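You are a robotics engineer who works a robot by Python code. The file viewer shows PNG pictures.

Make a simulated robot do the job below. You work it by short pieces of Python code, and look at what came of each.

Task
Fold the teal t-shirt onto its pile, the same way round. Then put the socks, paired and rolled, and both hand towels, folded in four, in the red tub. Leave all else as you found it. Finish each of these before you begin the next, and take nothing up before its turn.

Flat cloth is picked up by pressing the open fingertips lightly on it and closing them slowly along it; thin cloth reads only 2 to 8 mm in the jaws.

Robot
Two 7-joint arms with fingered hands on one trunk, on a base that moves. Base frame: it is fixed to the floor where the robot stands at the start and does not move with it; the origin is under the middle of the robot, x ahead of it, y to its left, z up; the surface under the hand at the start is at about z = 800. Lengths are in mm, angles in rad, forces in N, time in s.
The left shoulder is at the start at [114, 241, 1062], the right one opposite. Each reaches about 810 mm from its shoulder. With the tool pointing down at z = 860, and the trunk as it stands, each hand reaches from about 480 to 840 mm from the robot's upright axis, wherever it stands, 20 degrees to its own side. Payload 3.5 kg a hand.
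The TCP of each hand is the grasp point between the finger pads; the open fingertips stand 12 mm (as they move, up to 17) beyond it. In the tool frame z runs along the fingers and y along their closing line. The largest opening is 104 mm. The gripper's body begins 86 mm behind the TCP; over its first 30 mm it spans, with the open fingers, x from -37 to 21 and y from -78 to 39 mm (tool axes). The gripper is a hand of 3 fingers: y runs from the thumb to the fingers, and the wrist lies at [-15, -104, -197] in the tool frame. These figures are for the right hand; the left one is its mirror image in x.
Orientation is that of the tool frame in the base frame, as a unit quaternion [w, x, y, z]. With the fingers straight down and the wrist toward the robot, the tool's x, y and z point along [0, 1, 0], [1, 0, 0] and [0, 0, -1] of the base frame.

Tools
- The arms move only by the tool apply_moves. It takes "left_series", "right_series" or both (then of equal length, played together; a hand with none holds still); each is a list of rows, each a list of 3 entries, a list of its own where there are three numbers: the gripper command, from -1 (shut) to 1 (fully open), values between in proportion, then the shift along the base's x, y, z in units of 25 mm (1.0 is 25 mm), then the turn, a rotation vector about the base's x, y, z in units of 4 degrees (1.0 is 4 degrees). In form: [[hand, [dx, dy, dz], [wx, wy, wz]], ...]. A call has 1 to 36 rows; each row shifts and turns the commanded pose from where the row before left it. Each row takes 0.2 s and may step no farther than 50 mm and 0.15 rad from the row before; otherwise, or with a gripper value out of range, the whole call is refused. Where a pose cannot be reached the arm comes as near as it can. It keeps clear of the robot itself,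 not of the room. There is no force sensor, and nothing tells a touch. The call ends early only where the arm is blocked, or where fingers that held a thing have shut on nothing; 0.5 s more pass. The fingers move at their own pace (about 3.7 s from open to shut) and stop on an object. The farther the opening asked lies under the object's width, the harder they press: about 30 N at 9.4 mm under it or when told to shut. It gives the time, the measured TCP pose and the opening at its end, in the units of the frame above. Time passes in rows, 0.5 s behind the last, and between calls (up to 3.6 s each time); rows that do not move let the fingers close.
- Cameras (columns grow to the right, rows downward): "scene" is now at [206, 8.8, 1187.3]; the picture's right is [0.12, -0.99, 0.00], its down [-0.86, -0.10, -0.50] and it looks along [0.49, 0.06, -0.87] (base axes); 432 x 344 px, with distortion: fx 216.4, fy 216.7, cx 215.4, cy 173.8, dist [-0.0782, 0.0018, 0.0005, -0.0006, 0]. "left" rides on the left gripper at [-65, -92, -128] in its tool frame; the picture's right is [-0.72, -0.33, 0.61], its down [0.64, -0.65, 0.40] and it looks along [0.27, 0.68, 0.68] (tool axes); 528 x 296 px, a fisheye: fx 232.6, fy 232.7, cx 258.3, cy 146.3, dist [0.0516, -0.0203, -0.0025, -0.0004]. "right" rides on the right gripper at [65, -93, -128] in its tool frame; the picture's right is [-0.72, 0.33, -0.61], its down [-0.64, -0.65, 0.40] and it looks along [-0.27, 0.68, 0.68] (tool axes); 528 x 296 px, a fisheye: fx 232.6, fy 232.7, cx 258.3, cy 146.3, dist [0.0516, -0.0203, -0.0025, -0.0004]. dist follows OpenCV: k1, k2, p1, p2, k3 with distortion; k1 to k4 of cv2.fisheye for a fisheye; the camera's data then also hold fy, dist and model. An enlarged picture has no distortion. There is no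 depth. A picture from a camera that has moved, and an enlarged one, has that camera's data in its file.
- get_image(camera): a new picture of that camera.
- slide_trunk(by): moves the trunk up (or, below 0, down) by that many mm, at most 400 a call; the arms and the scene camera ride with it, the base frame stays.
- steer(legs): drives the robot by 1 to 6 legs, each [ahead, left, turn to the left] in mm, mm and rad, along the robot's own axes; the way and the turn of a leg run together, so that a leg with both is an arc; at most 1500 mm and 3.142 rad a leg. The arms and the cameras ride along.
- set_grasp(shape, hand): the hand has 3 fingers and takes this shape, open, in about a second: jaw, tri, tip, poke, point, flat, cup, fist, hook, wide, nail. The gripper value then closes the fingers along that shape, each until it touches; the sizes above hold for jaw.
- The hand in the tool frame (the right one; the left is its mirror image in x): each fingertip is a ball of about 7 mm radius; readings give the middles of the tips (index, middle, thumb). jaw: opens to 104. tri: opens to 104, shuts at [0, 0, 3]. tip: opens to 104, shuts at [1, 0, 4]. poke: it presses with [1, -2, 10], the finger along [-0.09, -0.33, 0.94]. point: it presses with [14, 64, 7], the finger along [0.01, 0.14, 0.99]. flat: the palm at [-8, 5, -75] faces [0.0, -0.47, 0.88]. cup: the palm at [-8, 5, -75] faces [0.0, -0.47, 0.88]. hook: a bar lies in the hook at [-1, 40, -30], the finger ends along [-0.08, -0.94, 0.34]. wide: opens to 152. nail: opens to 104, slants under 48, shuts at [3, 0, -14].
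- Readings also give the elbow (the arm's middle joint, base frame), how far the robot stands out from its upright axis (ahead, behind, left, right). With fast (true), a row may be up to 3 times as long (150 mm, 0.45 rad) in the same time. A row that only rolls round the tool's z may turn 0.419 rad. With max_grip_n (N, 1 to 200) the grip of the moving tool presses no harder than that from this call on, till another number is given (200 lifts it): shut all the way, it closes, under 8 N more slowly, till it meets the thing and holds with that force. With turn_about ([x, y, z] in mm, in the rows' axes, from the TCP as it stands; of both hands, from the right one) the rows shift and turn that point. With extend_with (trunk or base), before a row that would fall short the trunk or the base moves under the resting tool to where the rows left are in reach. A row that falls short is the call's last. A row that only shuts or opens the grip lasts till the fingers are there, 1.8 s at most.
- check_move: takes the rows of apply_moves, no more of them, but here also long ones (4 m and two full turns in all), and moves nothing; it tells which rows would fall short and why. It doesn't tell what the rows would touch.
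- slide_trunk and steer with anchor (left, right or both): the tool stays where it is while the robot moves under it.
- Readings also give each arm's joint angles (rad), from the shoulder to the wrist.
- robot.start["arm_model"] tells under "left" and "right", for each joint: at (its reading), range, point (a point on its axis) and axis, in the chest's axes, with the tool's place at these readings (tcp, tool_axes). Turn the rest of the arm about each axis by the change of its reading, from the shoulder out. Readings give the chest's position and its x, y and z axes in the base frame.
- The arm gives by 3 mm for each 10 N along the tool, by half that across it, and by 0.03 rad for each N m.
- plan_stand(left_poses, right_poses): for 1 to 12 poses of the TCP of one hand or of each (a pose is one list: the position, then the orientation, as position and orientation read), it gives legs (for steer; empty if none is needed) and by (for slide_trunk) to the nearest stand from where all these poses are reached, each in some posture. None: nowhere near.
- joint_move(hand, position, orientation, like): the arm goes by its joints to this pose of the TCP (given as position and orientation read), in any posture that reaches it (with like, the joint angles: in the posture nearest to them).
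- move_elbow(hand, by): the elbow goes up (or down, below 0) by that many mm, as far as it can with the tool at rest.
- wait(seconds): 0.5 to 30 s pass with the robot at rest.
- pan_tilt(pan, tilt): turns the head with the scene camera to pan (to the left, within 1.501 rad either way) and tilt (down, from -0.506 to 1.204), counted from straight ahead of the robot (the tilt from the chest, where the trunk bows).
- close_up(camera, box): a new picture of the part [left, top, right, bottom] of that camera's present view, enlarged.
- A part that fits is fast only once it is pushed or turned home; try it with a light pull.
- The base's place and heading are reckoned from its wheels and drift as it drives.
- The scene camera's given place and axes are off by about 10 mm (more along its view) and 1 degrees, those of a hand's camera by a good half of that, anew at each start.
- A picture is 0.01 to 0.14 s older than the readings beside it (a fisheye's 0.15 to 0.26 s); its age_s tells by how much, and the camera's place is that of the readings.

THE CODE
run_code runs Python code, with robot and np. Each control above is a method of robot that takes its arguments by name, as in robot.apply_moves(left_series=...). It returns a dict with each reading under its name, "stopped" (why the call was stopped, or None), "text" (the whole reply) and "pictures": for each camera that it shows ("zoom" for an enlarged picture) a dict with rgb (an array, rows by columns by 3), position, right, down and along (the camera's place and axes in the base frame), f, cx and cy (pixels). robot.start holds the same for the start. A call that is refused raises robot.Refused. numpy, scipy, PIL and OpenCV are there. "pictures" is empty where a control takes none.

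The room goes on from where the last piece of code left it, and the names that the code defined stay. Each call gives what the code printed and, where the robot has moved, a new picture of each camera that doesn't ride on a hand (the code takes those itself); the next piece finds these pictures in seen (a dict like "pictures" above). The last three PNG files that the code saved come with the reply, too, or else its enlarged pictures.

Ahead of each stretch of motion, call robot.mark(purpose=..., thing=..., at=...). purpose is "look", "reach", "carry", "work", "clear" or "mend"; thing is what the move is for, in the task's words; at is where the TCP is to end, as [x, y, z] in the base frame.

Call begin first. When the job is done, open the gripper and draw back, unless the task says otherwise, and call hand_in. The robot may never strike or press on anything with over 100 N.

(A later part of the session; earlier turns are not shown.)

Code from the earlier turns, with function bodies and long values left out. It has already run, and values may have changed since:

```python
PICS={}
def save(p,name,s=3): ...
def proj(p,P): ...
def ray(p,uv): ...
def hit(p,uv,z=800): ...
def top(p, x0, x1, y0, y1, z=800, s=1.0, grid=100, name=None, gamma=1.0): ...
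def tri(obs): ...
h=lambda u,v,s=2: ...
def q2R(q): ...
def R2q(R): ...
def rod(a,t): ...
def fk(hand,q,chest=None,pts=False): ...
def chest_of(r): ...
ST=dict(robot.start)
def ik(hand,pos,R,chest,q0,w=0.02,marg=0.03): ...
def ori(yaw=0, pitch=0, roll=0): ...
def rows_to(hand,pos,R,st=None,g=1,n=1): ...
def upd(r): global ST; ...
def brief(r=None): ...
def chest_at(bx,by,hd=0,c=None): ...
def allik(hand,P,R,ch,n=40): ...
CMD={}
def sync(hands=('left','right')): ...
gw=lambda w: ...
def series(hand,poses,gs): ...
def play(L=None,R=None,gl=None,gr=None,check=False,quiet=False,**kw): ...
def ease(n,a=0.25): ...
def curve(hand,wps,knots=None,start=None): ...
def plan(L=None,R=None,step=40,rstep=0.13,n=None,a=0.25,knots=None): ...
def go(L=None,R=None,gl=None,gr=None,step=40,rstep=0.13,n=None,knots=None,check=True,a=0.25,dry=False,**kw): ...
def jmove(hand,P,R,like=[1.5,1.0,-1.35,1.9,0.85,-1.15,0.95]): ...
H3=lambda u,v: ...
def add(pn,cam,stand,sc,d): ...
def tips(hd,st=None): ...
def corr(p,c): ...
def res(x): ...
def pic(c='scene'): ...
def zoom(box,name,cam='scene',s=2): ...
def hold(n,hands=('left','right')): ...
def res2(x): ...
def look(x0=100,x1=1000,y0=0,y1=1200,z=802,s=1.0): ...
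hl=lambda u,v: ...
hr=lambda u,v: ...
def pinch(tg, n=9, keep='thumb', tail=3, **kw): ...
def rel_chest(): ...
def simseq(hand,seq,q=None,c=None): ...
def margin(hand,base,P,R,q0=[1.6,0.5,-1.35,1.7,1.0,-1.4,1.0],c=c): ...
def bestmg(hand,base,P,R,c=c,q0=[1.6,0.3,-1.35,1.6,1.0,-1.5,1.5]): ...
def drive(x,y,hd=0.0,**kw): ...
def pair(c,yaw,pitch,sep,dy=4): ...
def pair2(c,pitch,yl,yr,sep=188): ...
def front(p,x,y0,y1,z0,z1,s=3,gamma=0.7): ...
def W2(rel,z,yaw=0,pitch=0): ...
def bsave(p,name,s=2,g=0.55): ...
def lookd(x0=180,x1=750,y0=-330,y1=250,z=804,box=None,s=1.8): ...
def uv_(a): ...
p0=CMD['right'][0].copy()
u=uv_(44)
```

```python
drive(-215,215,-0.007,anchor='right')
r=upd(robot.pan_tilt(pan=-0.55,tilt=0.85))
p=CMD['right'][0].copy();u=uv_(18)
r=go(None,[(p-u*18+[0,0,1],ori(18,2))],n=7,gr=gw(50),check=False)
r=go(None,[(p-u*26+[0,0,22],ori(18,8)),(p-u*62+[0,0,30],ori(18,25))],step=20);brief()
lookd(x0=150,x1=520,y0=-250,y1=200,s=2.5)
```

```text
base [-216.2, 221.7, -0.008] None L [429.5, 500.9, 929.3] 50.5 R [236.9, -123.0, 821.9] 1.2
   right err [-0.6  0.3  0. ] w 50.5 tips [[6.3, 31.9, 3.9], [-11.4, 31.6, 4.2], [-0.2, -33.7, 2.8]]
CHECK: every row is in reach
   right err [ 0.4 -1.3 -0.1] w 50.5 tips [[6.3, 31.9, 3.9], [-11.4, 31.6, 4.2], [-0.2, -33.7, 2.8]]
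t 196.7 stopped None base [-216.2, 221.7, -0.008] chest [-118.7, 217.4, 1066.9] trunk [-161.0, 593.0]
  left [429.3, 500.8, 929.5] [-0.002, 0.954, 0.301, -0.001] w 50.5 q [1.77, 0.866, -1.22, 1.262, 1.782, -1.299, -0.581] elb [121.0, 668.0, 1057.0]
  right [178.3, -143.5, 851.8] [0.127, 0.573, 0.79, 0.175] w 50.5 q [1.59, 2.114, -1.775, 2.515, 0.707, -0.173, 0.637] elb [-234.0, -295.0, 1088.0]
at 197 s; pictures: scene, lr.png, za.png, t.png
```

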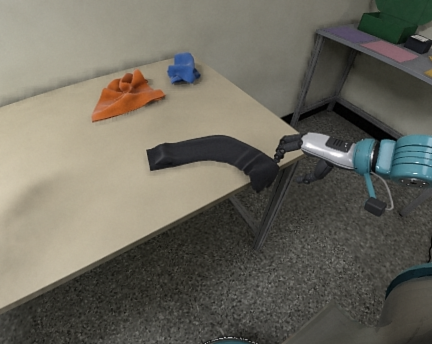

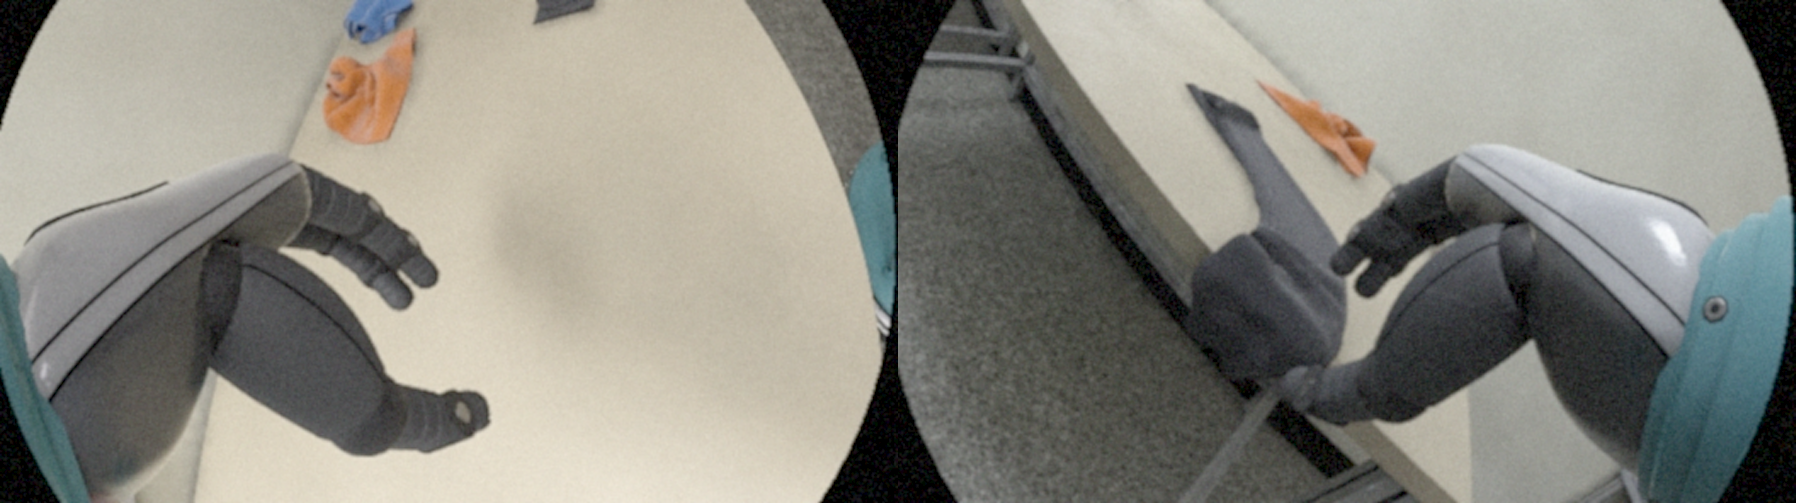

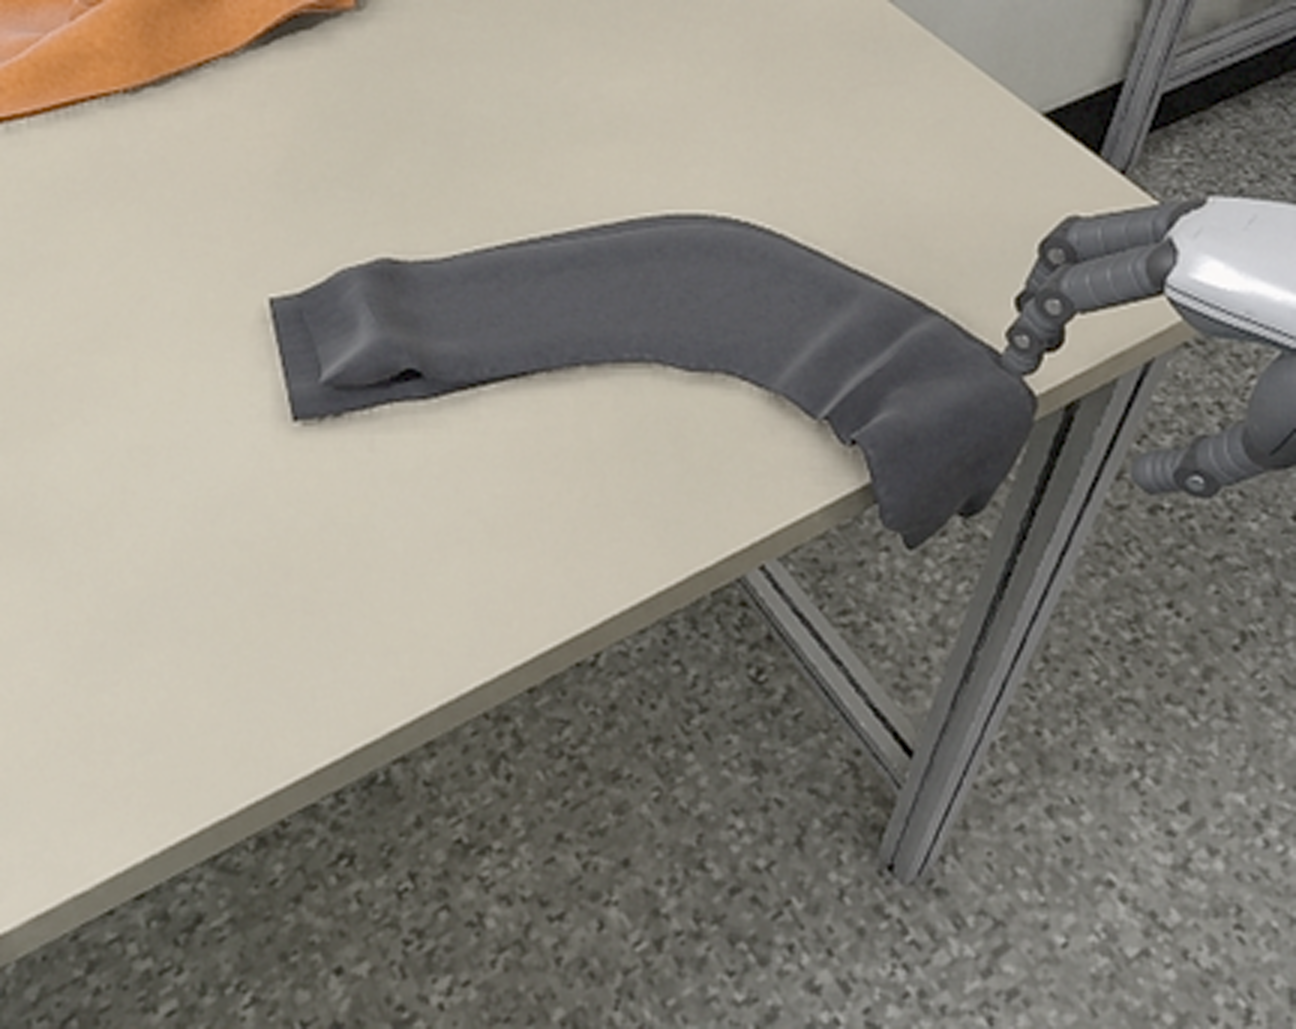

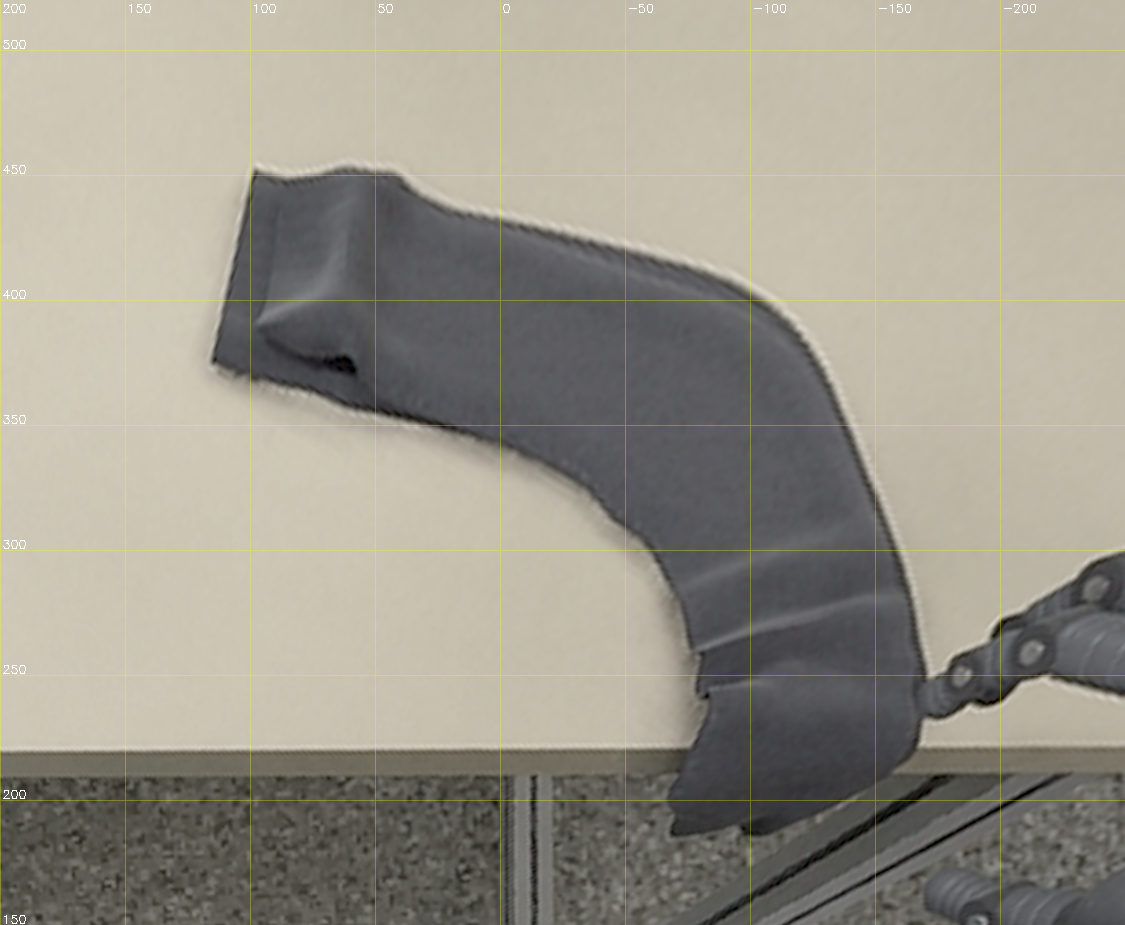

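```python
z=zoom([150,120,280,250],'zr',cam='right',s=0);bsave(z,'zr')
z=zoom([235,140,295,205],'zb',s=0);bsave(z,'zb',s=3)
print(tri([(PICS['za'],H3(912,547)),(PICS['r'],hr(1187,327))]),tri([(PICS['za'],H3(972,515)),(PICS['r'],hr(1240,379))]))
print(tips('right').round())
```

```text
(array([205.6, -93.9, 762.3]), array([0.2, 0.2])) (array([ 211.5, -135.8,  756.2]), array([4.3, 4.3]))
[[ 205. -128.  862.]
 [ 211. -145.  861.]
 [ 150. -153.  835.]]
at 197 s; pictures: zr.png, zb.png
```

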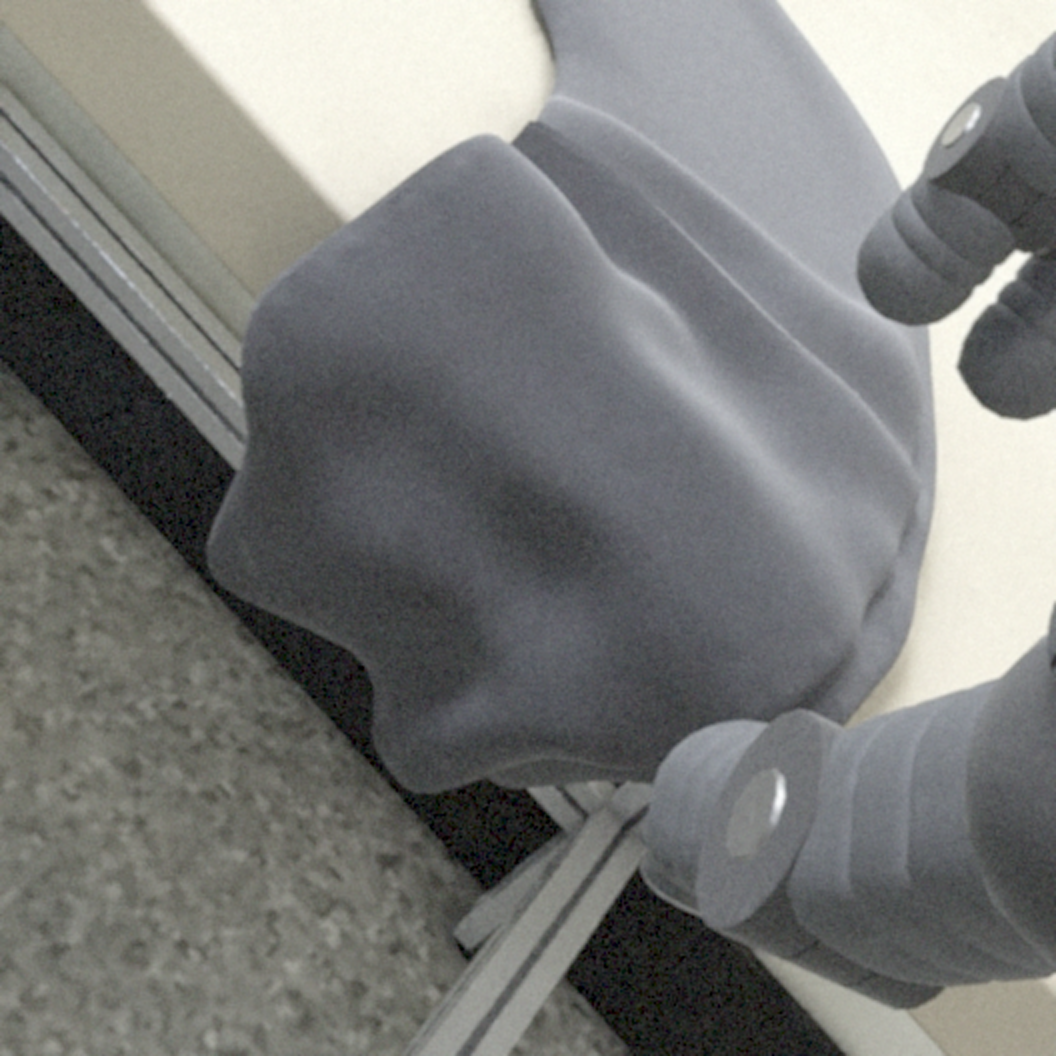

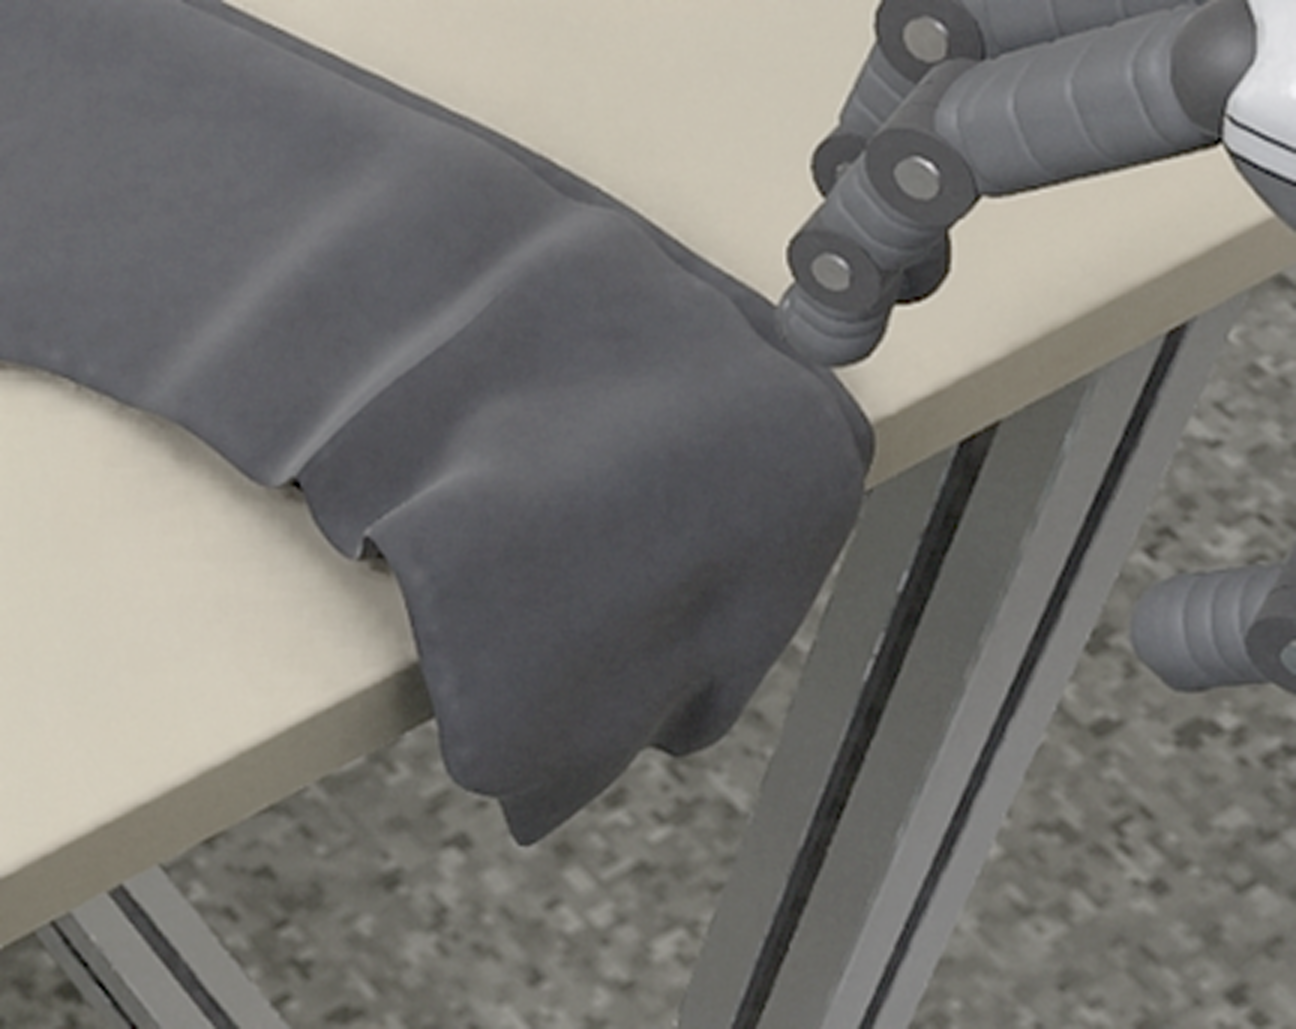

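```python
def at_tip(P,R,w,which):
    # TCP such that the thumb ('t') or the fingers ('f') centre is at P
    off=np.array([0,-(w/2+7.5),3.0]) if which=='t' else np.array([0,w/2+7.0,3.7])
    return (np.array(P,float)-R.apply(off),R)
seqR=[at_tip([240,-117,850],ori(12,35),70,'f'),at_tip([256,-115,815],ori(12,35),80,'f'),at_tip([234,-120,813],ori(12,35),90,'f'),at_tip([215,-120,850],ori(10,60),100,'f'),at_tip([200,-118,715],ori(5,92),104,'t'),at_tip([230,-116,735],ori(5,92),104,'t'),at_tip([205,-118,790],ori(5,92),104,'t'),([205,-118,797],ori(8,85)),([222,-118,840],ori(12,20)),([262,-110,835],ori(16,-45))]
for s_ in seqR: print(s_[0] if isinstance(s_[0],list) else s_[0].round())
go(None,seqR,dry=True)
b=tuple(ST['robot x, y, heading'])
simseq('right',[(b,np.round(s_[0]).tolist(),s_[1]) for s_ in seqR])
print()
b=(-340,40,0)
simseq('right',[(b,np.round(s_[0]).tolist(),s_[1]) for s_ in seqR],q=[1.5,1,-1.4,2.2,0.5,-1.2,1.2])
```

```text
[ 204. -125.  829.]
[ 216. -123.  791.]
[ 190. -129.  786.]
[ 184. -126.  802.]
[ 195. -118.  774.]
[ 225. -116.  794.]
[ 200. -118.  849.]
[205, -118, 797]
[222, -118, 840]
[262, -110, 835]
CHECK: right hand would fall short: row 1, 2, 3, 24, 25, 26 (row 1: joint 4 at its end (1 is at the shoulder); short by 5.0 mm and 0.017 rad; another posture of the arm reaches the last pose; with extend_with the robot looks for a place from which the rows are in reach)
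right fingertips at the last pose, as now bent (base frame): [[279.0, -99.0, 810.0], [284.0, -115.0, 810.0], [237.0, -117.0, 857.0]]
right [-2.162e+02  2.217e+02 -1.000e-02] [204.0, -125.0, 829.0] q [ 2.3   2.24 -2.47  2.48  0.37 -0.28  0.65] e 5.5 mg 0.03 elb [-249. -270.  965.] wr [  16. -187.  927.]
right [-2.162e+02  2.217e+02 -1.000e-02] [216.0, -123.0, 791.0] q [ 2.08  1.94 -2.54  2.41 -0.77 -0.41  1.84] e 0.3 mg 0.03 elb [-190. -310. 1016.] wr [  25. -179.  893.]
right [-2.162e+02  2.217e+02 -1.000e-02] [190.0, -129.0, 786.0] q [ 2.05  2.07 -2.54  2.43 -0.88 -0.32  1.87] e 0.0 mg 0.03 elb [-228. -294. 1011.] wr [  -1. -185.  888.]
right [-2.162e+02  2.217e+02 -1.000e-02] [184.0, -126.0, 802.0] q [ 1.52  1.61 -2.54  2.25 -1.64 -1.31  2.53] e 0.1 mg 0.03 elb [-107. -325. 1038.] wr [ -33. -180.  810.]
right [-2.162e+02  2.217e+02 -1.000e-02] [195.0, -118.0, 774.0] q [ 0.74  1.08 -1.85  1.67 -1.8  -1.98  2.53] e 0.1 mg 0.03 elb [ -36. -277.  909.] wr [   4. -150.  663.]
right [-2.162e+02  2.217e+02 -1.000e-02] [225.0, -116.0, 794.0] q [ 0.81  1.11 -1.83  1.73 -1.76 -1.89  2.53] e 0.0 mg 0.12 elb [ -28. -281.  921.] wr [  34. -148.  683.]
right [-2.162e+02  2.217e+02 -1.000e-02] [200.0, -118.0, 849.0] q [ 0.83  1.28 -1.84  1.99 -1.82 -1.85  2.44] e 0.0 mg 0.15 elb [ -52. -305.  963.] wr [   9. -150.  738.]
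right [-2.162e+02  2.217e+02 -1.000e-02] [205, -118, 797] q [ 0.8   1.23 -1.86  1.87 -1.78 -1.79  2.54] e 0.0 mg 0.21 elb [ -47. -299.  949.] wr [   4. -162.  710.]
right [-2.162e+02  2.217e+02 -1.000e-02] [222, -118, 840] q [ 0.06  2.22 -0.58  2.48 -0.67 -0.6   2.52] e 8.9 mg 0.03 elb [ -46. -274. 1222.] wr [  71. -177.  987.]
right [-2.162e+02  2.217e+02 -1.000e-02] [262, -110, 835] q [-0.79  2.33  0.76  1.63  1.97 -1.28  0.3 ] e 0.1 mg 0.23 elb [ 101. -229. 1153.] wr [ 329. -106. 1048.]

right [-340   40    0] [204.0, -125.0, 829.0] q [ 1.23  1.02 -1.45  2.37 -0.19 -1.14  1.48] e 0.0 mg 0.14 elb [ -73. -446.  959.] wr [  13. -181.  931.]
right [-340   40    0] [216.0, -123.0, 791.0] q [ 1.16  0.97 -1.48  2.25 -0.3  -1.08  1.54] e 0.0 mg 0.26 elb [ -71. -437.  942.] wr [  25. -179.  893.]
right [-340   40    0] [190.0, -129.0, 786.0] q [ 1.11  1.02 -1.5   2.33 -0.37 -1.11  1.56] e 0.0 mg 0.19 elb [ -86. -446.  942.] wr [  -1. -185.  888.]
right [-340   40    0] [184.0, -126.0, 802.0] q [ 0.95  0.95 -1.6   2.19 -1.12 -1.26  1.9 ] e 0.0 mg 0.32 elb [-101. -434.  907.] wr [ -33. -180.  810.]
right [-340   40    0] [195.0, -118.0, 774.0] q [ 0.88  0.6  -1.7   1.51 -1.67 -1.7   2.27] e 0.0 mg 0.31 elb [ -76. -350.  841.] wr [   4. -150.  663.]
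right [-340   40    0] [225.0, -116.0, 794.0] q [ 0.94  0.6  -1.68  1.51 -1.62 -1.63  2.28] e 0.0 mg 0.38 elb [ -62. -350.  851.] wr [  34. -148.  683.]
right [-340   40    0] [200.0, -118.0, 849.0] q [ 0.97  0.72 -1.67  1.82 -1.61 -1.6   2.1 ] e 0.0 mg 0.41 elb [ -69. -383.  872.] wr [   9. -150.  738.]
right [-340   40    0] [205, -118, 797] q [ 0.94  0.72 -1.7   1.73 -1.56 -1.54  2.21] e 0.0 mg 0.47 elb [ -74. -381.  866.] wr [   4. -162.  710.]
right [-340   40    0] [222, -118, 840] q [ 1.58  0.94 -1.55  2.27  0.36 -1.17  1.36] e 0.1 mg 0.25 elb [ -29. -431. 1010.] wr [  63. -167.  989.]
right [-340   40    0] [262, -110, 835] q [ 1.68  0.15 -1.18  0.74  1.22 -1.83  0.26] e 0.2 mg 0.18 elb [  76. -225. 1024.] wr [ 329. -106. 1048.]
at 197 s; pictures: scene
```

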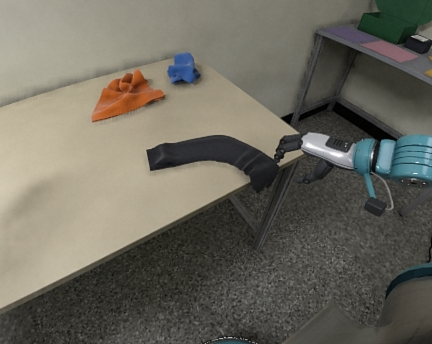

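```python
brief()
import inspect
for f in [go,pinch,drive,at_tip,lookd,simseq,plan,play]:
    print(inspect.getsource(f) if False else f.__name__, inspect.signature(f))
print(len(seqR))
for b,P,R in seqR: print(b,np.round(P),np.round(R.as_rotvec(),2))
p=pic('scene'); bsave(p,'s.png',2.5,0.7)
p2=pic('right'); bsave(p2,'r.png',2,0.7)
```

```text
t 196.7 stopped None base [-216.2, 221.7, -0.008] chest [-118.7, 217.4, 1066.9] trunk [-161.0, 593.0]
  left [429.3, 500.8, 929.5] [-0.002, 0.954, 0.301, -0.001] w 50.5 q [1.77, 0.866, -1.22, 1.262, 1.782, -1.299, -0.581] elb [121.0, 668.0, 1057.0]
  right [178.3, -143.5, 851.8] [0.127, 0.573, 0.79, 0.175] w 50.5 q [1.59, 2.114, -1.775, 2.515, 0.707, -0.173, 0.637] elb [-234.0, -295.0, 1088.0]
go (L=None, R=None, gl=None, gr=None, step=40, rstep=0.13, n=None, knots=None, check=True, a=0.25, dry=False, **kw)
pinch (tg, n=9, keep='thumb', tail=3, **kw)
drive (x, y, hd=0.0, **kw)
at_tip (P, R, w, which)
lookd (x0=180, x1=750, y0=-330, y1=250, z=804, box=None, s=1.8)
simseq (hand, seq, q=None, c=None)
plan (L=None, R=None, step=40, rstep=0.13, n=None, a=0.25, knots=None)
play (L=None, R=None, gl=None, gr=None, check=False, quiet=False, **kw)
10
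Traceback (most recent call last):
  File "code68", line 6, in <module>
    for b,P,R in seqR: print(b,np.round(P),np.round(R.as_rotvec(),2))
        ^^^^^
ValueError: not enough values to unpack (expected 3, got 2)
at 197 s; pictures: none, as the robot has not moved
```

```python
for P,R in seqR: print(np.round(P),np.round(R.as_matrix()[:,2],2),np.round(R.as_matrix()[:,1],2))
p=pic('scene'); bsave(p,'s.png',2.5,0.7)
p2=pic('right'); bsave(p2,'r.png',2,0.7)
top(p,150,750,-330,250,804,1.8,50,'t.png',0.7)
```

```text
[ 204. -125.  829.] [ 0.56  0.12 -0.82] [0.8  0.17 0.57]
[ 216. -123.  791.] [ 0.56  0.12 -0.82] [0.8  0.17 0.57]
[ 190. -129.  786.] [ 0.56  0.12 -0.82] [0.8  0.17 0.57]
[ 184. -126.  802.] [ 0.85  0.15 -0.5 ] [0.49 0.09 0.87]
[ 195. -118.  774.] [1.   0.09 0.03] [-0.03 -0.    1.  ]
[ 225. -116.  794.] [1.   0.09 0.03] [-0.03 -0.    1.  ]
[ 200. -118.  849.] [1.   0.09 0.03] [-0.03 -0.    1.  ]
[ 205 -118  797] [ 0.99  0.14 -0.09] [0.09 0.01 1.  ]
[ 222 -118  840] [ 0.33  0.07 -0.94] [0.92 0.2  0.34]
[ 262 -110  835] [-0.68 -0.19 -0.71] [ 0.68  0.19 -0.71]
at 197 s; pictures: s.png.png, r.png.png, t.png.png
```

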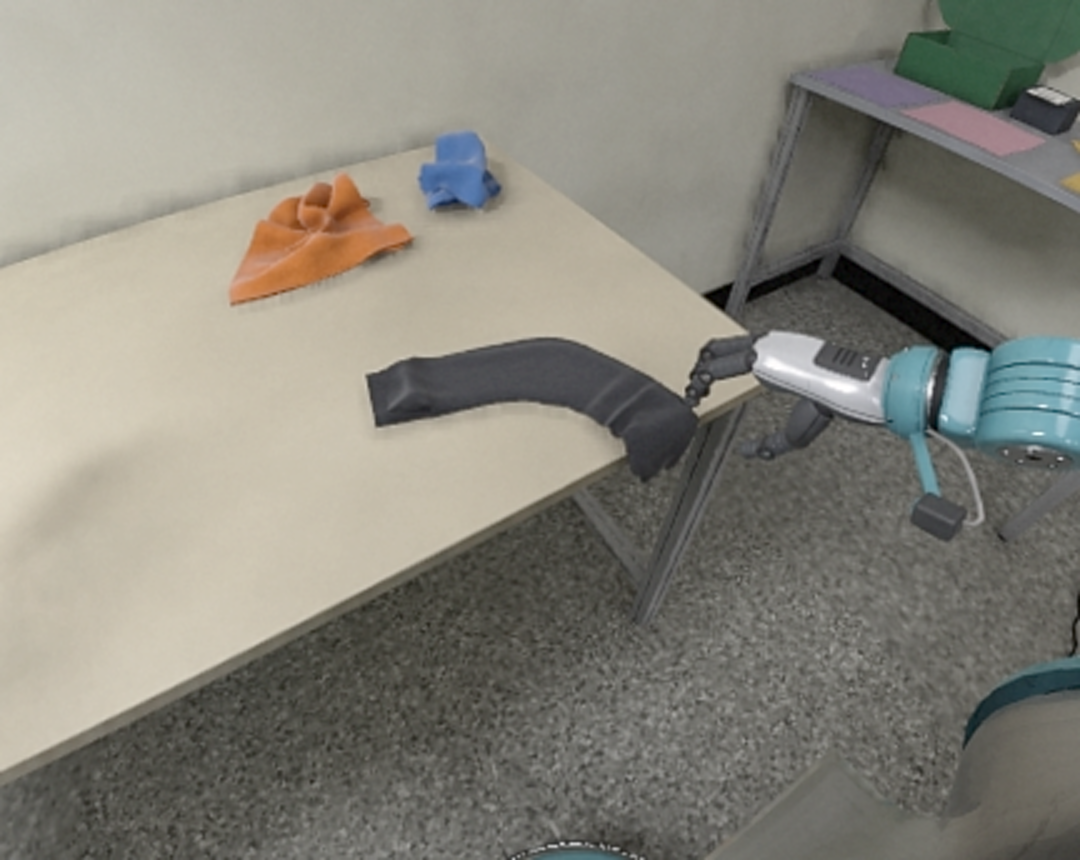

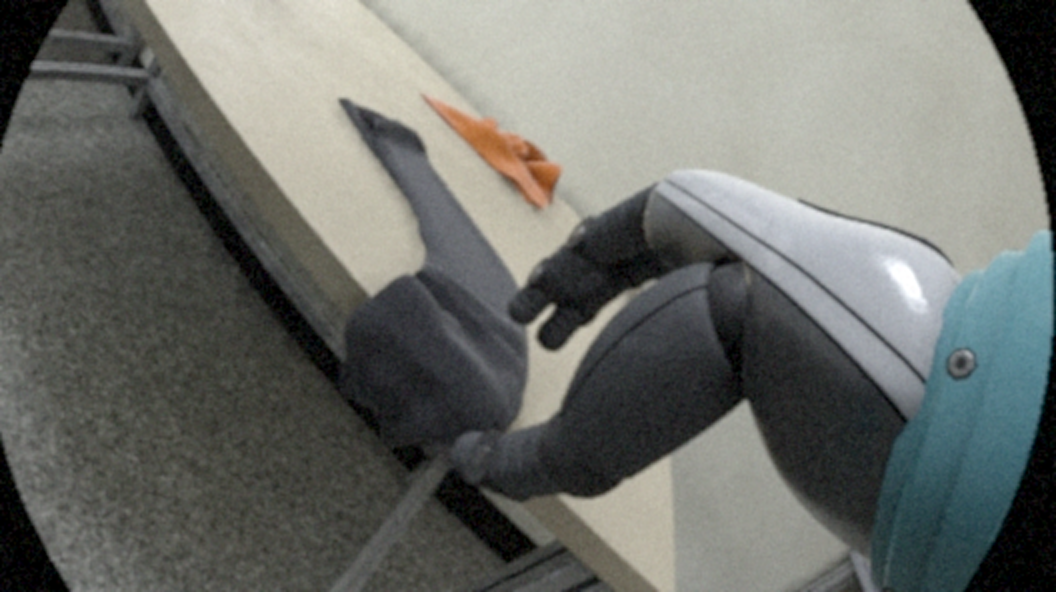

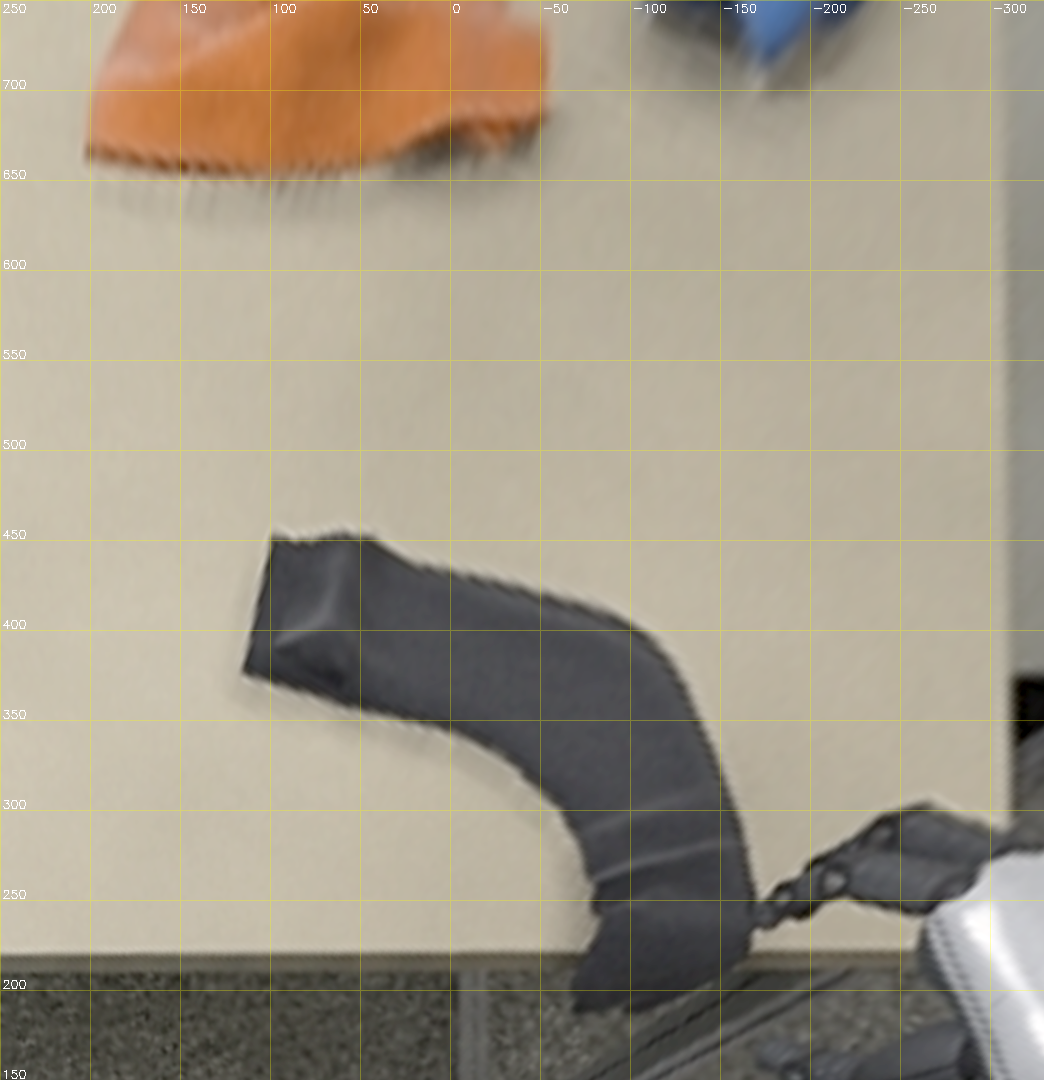

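```python
robot.mark(purpose='reach',thing='socks (toe ends)',at=[205,-118,797])
drive(-340,40,0.0,anchor='right')
brief()
r=robot.pan_tilt(pan=-0.15,tilt=0.75); upd(r)
sync()
p=pic('scene'); bsave(p,'s',2.5,0.7)
p2=pic('right'); bsave(p2,'r',2,0.7)
print(simseq('right',[(None,P,R) for P,R in seqR]) if False else '')
```

```text
base [-216.2, 221.7, -0.008] None L [429.3, 500.7, 929.7] 50.5 R [178.5, -143.8, 851.7] 50.5
t 197.2 stopped None base [-216.2, 221.7, -0.008] chest [-118.7, 217.4, 1066.9] trunk [-161.0, 593.0]
  left [429.3, 500.7, 929.7] [-0.002, 0.954, 0.301, -0.001] w 50.5 q [1.772, 0.866, -1.22, 1.262, 1.782, -1.299, -0.581] elb [121.0, 668.0, 1057.0]
  right [178.5, -143.8, 851.7] [0.127, 0.573, 0.79, 0.174] w 50.5 q [1.588, 2.114, -1.773, 2.513, 0.709, -0.175, 0.637] elb [-233.0, -295.0, 1089.0]
at 198 s; pictures: scene, s.png, r.png
```

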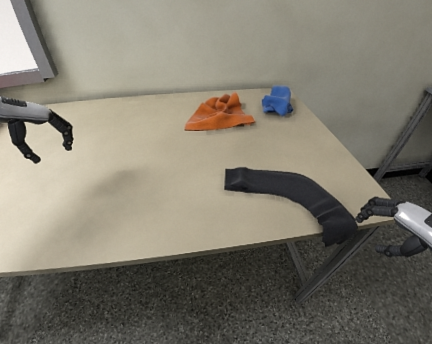

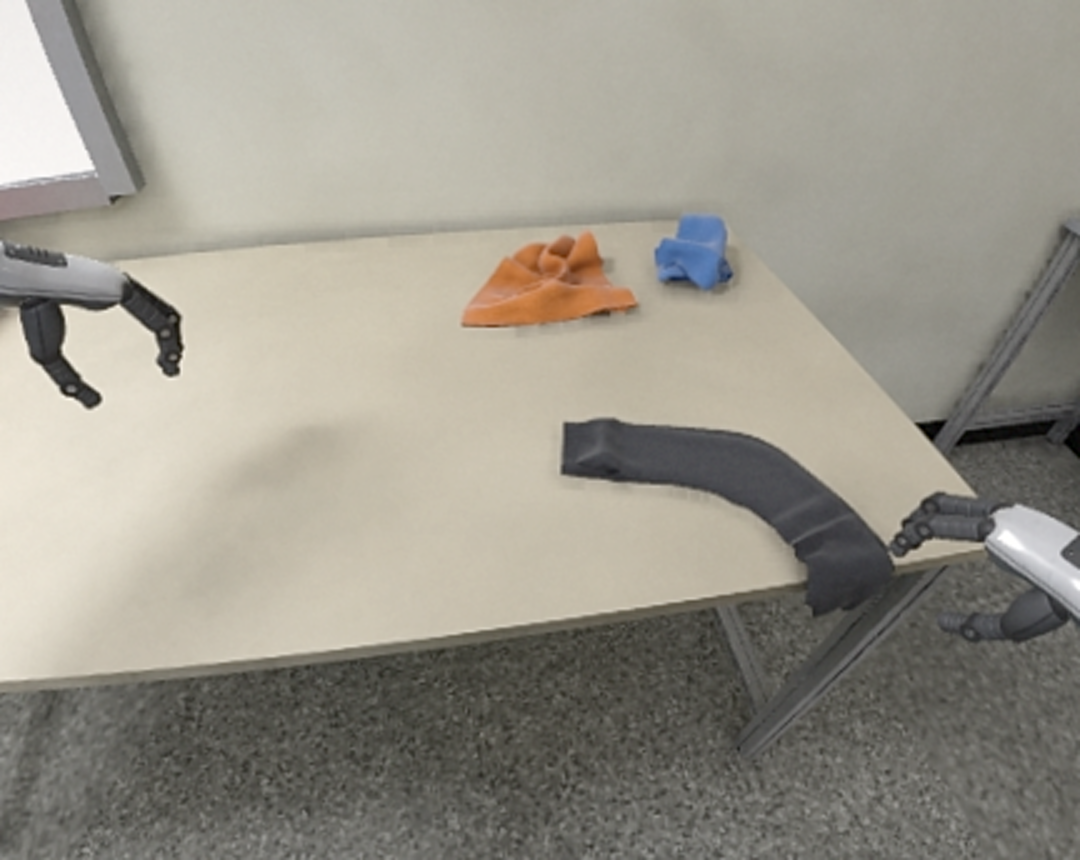

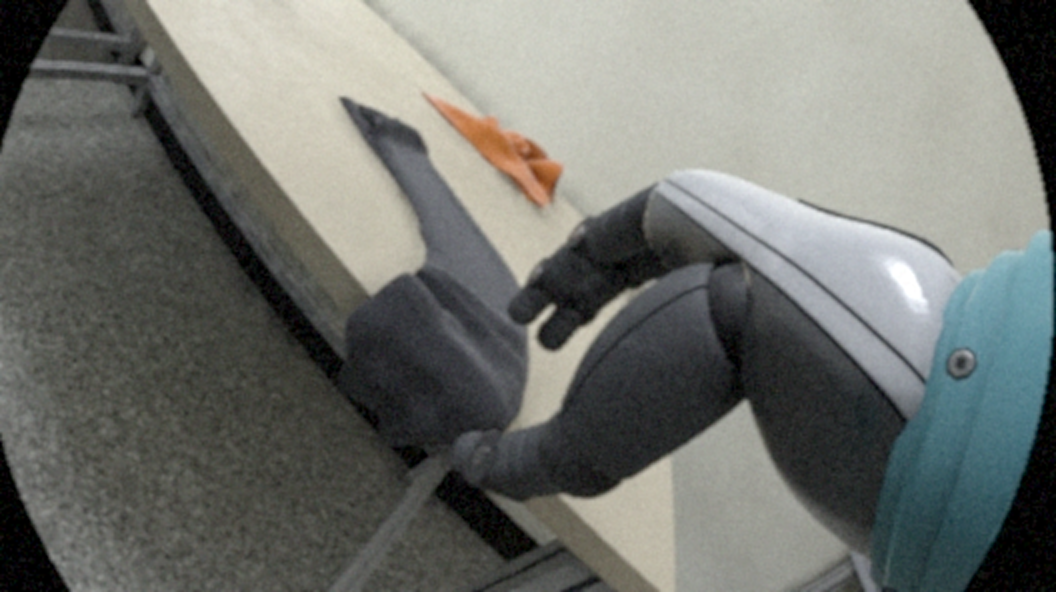

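```python
print(ST.get('text','')[:600] if isinstance(ST,dict) else '')
for uv in [(1050,440),(940,445),(745,752)]:
    print(np.round(hit(p,(uv[0]/2.5,uv[1]/2.5),0)))
print(np.round(hit(p,(1070/2.5,220/2.5),800)))
```

```text
t: 198.5
left_position: [429.3, 500.7, 929.6]
left_orientation: [-0.002, 0.954, 0.301, -0.001]
left_grip_width: 50.5
left_shape: jaw
left_fingertips: [[-5.1, 32.9, 4.3], [11.4, 32.9, 4.5], [0.2, -34.2, 3.2]]
left_joint angles: [1.77, 0.866, -1.22, 1.262, 1.782, -1.299, -0.581]
left_elbow: [121.0, 668.0, 1057.0]
right_position: [178.5, -143.7, 851.7]
right_orientation: [0.127, 0.573, 0.79, 0.175]
right_grip_width: 50.5
right_shape: jaw
right_fingertips: [[6.3, 31.9, 3.9], [-11.4, 31.6, 4.2], [-0.2, -33.7, 2.8]]
right_joint angles: [1.588, 2.112, -1.773, 2.513, 0.709, -0.175, 0.637]
right_elbow:
[[  963. -1778.     0.]]
[[ 1004. -1323.     0.]]
[[ 255. -284.    0.]]
[[  968. -1202.   800.]]
at 198 s; pictures: none, as the robot has not moved
```

```python
drive(-340,40,0.0)
brief(); sync()
p=pic('scene'); bsave(p,'s',2.5,0.7)
p2=pic('right'); bsave(p2,'r',2,0.7)
top(p,150,750,-330,250,804,1.8,50,'t',0.7)
```

```text
base [-333.9, 39.4, 0.002] None L [306.2, 325.4, 930.0] 50.5 R [58.2, -320.2, 851.7] 50.5
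t 200.4 stopped None base [-333.9, 39.4, 0.002] chest [-240.5, 39.6, 1066.9] trunk [-161.0, 593.0]
  left [306.2, 325.4, 930.0] [-0.002, 0.953, 0.302, -0.001] w 50.5 q [1.77, 0.866, -1.22, 1.262, 1.782, -1.299, -0.581] elb [-2.0, 491.0, 1057.0]
  right [58.2, -320.2, 851.7] [0.126, 0.572, 0.792, 0.175] w 50.5 q [1.588, 2.112, -1.773, 2.513, 0.709, -0.175, 0.637] elb [-353.0, -473.0, 1089.0]
at 200 s; pictures: scene, s.png, r.png, t.png
```

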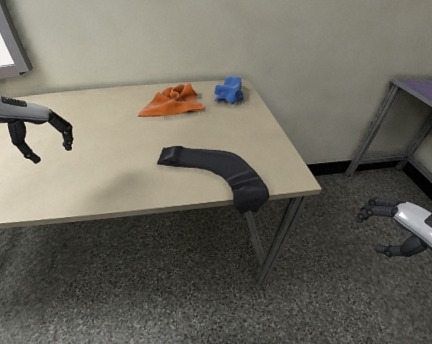

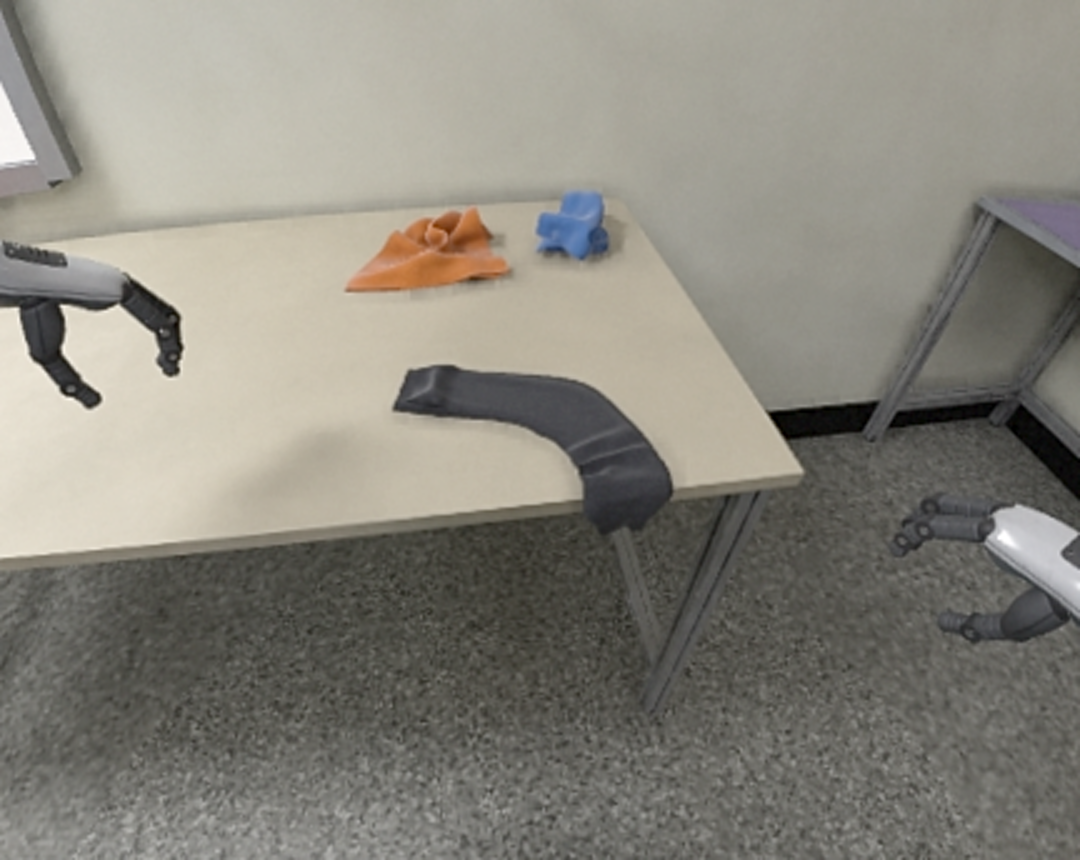

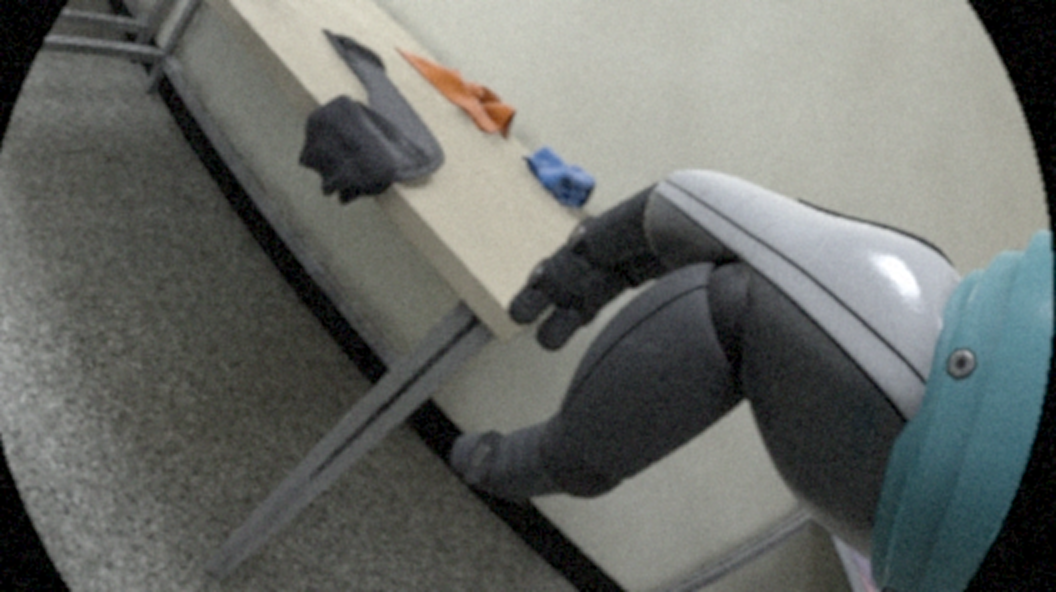

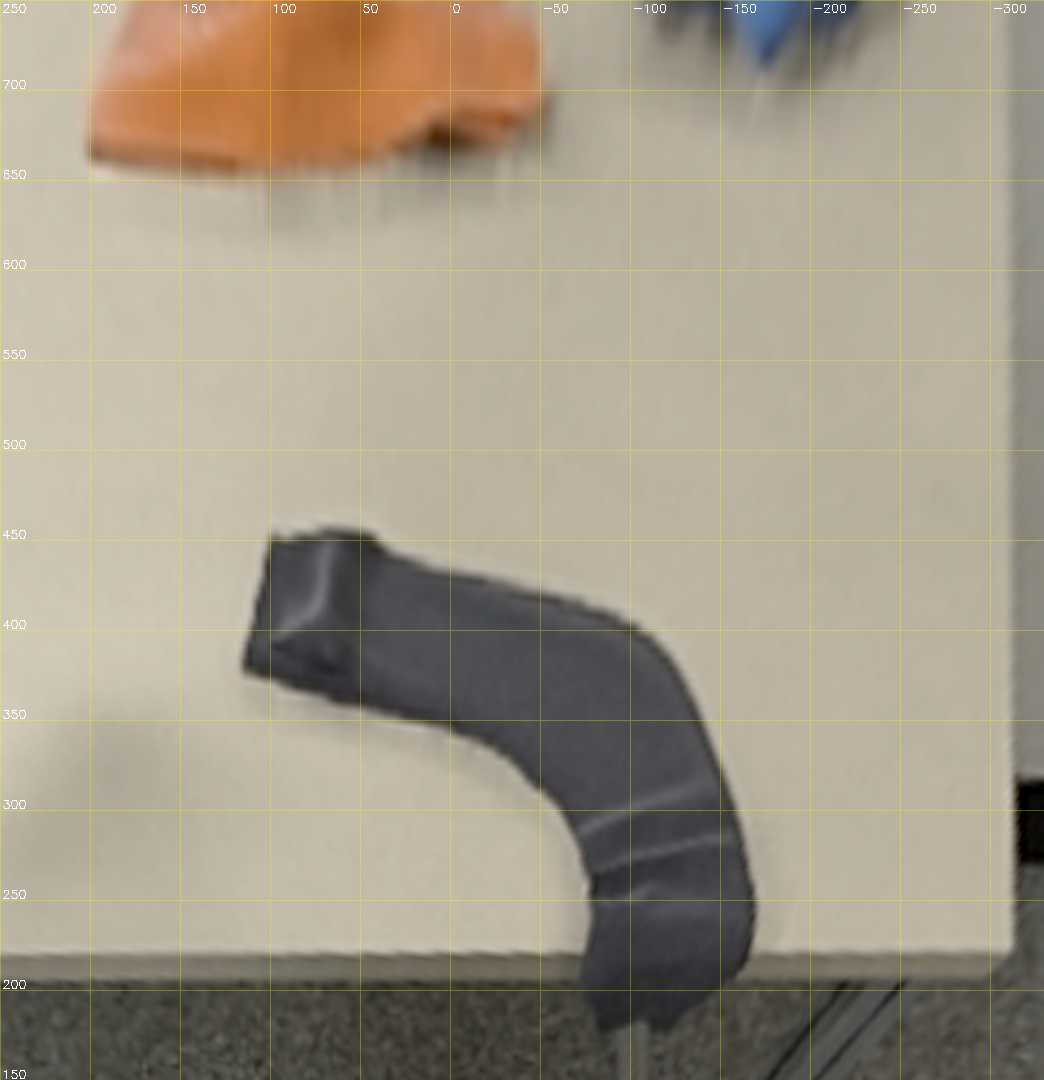

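```python
za=zoom([218,160,290,222],'z0',s=2); bsave(za,'za',2.2,0.5)
zb=zoom([135,30,235,115],'z1',cam='right',s=2); bsave(zb,'zb',2.2,0.5)
print(za['rgb'].shape, zb['rgb'].shape)
```

```text
(343, 432, 3) (528, 528, 3)
at 200 s; pictures: za.png, z1.png, zb.png
```

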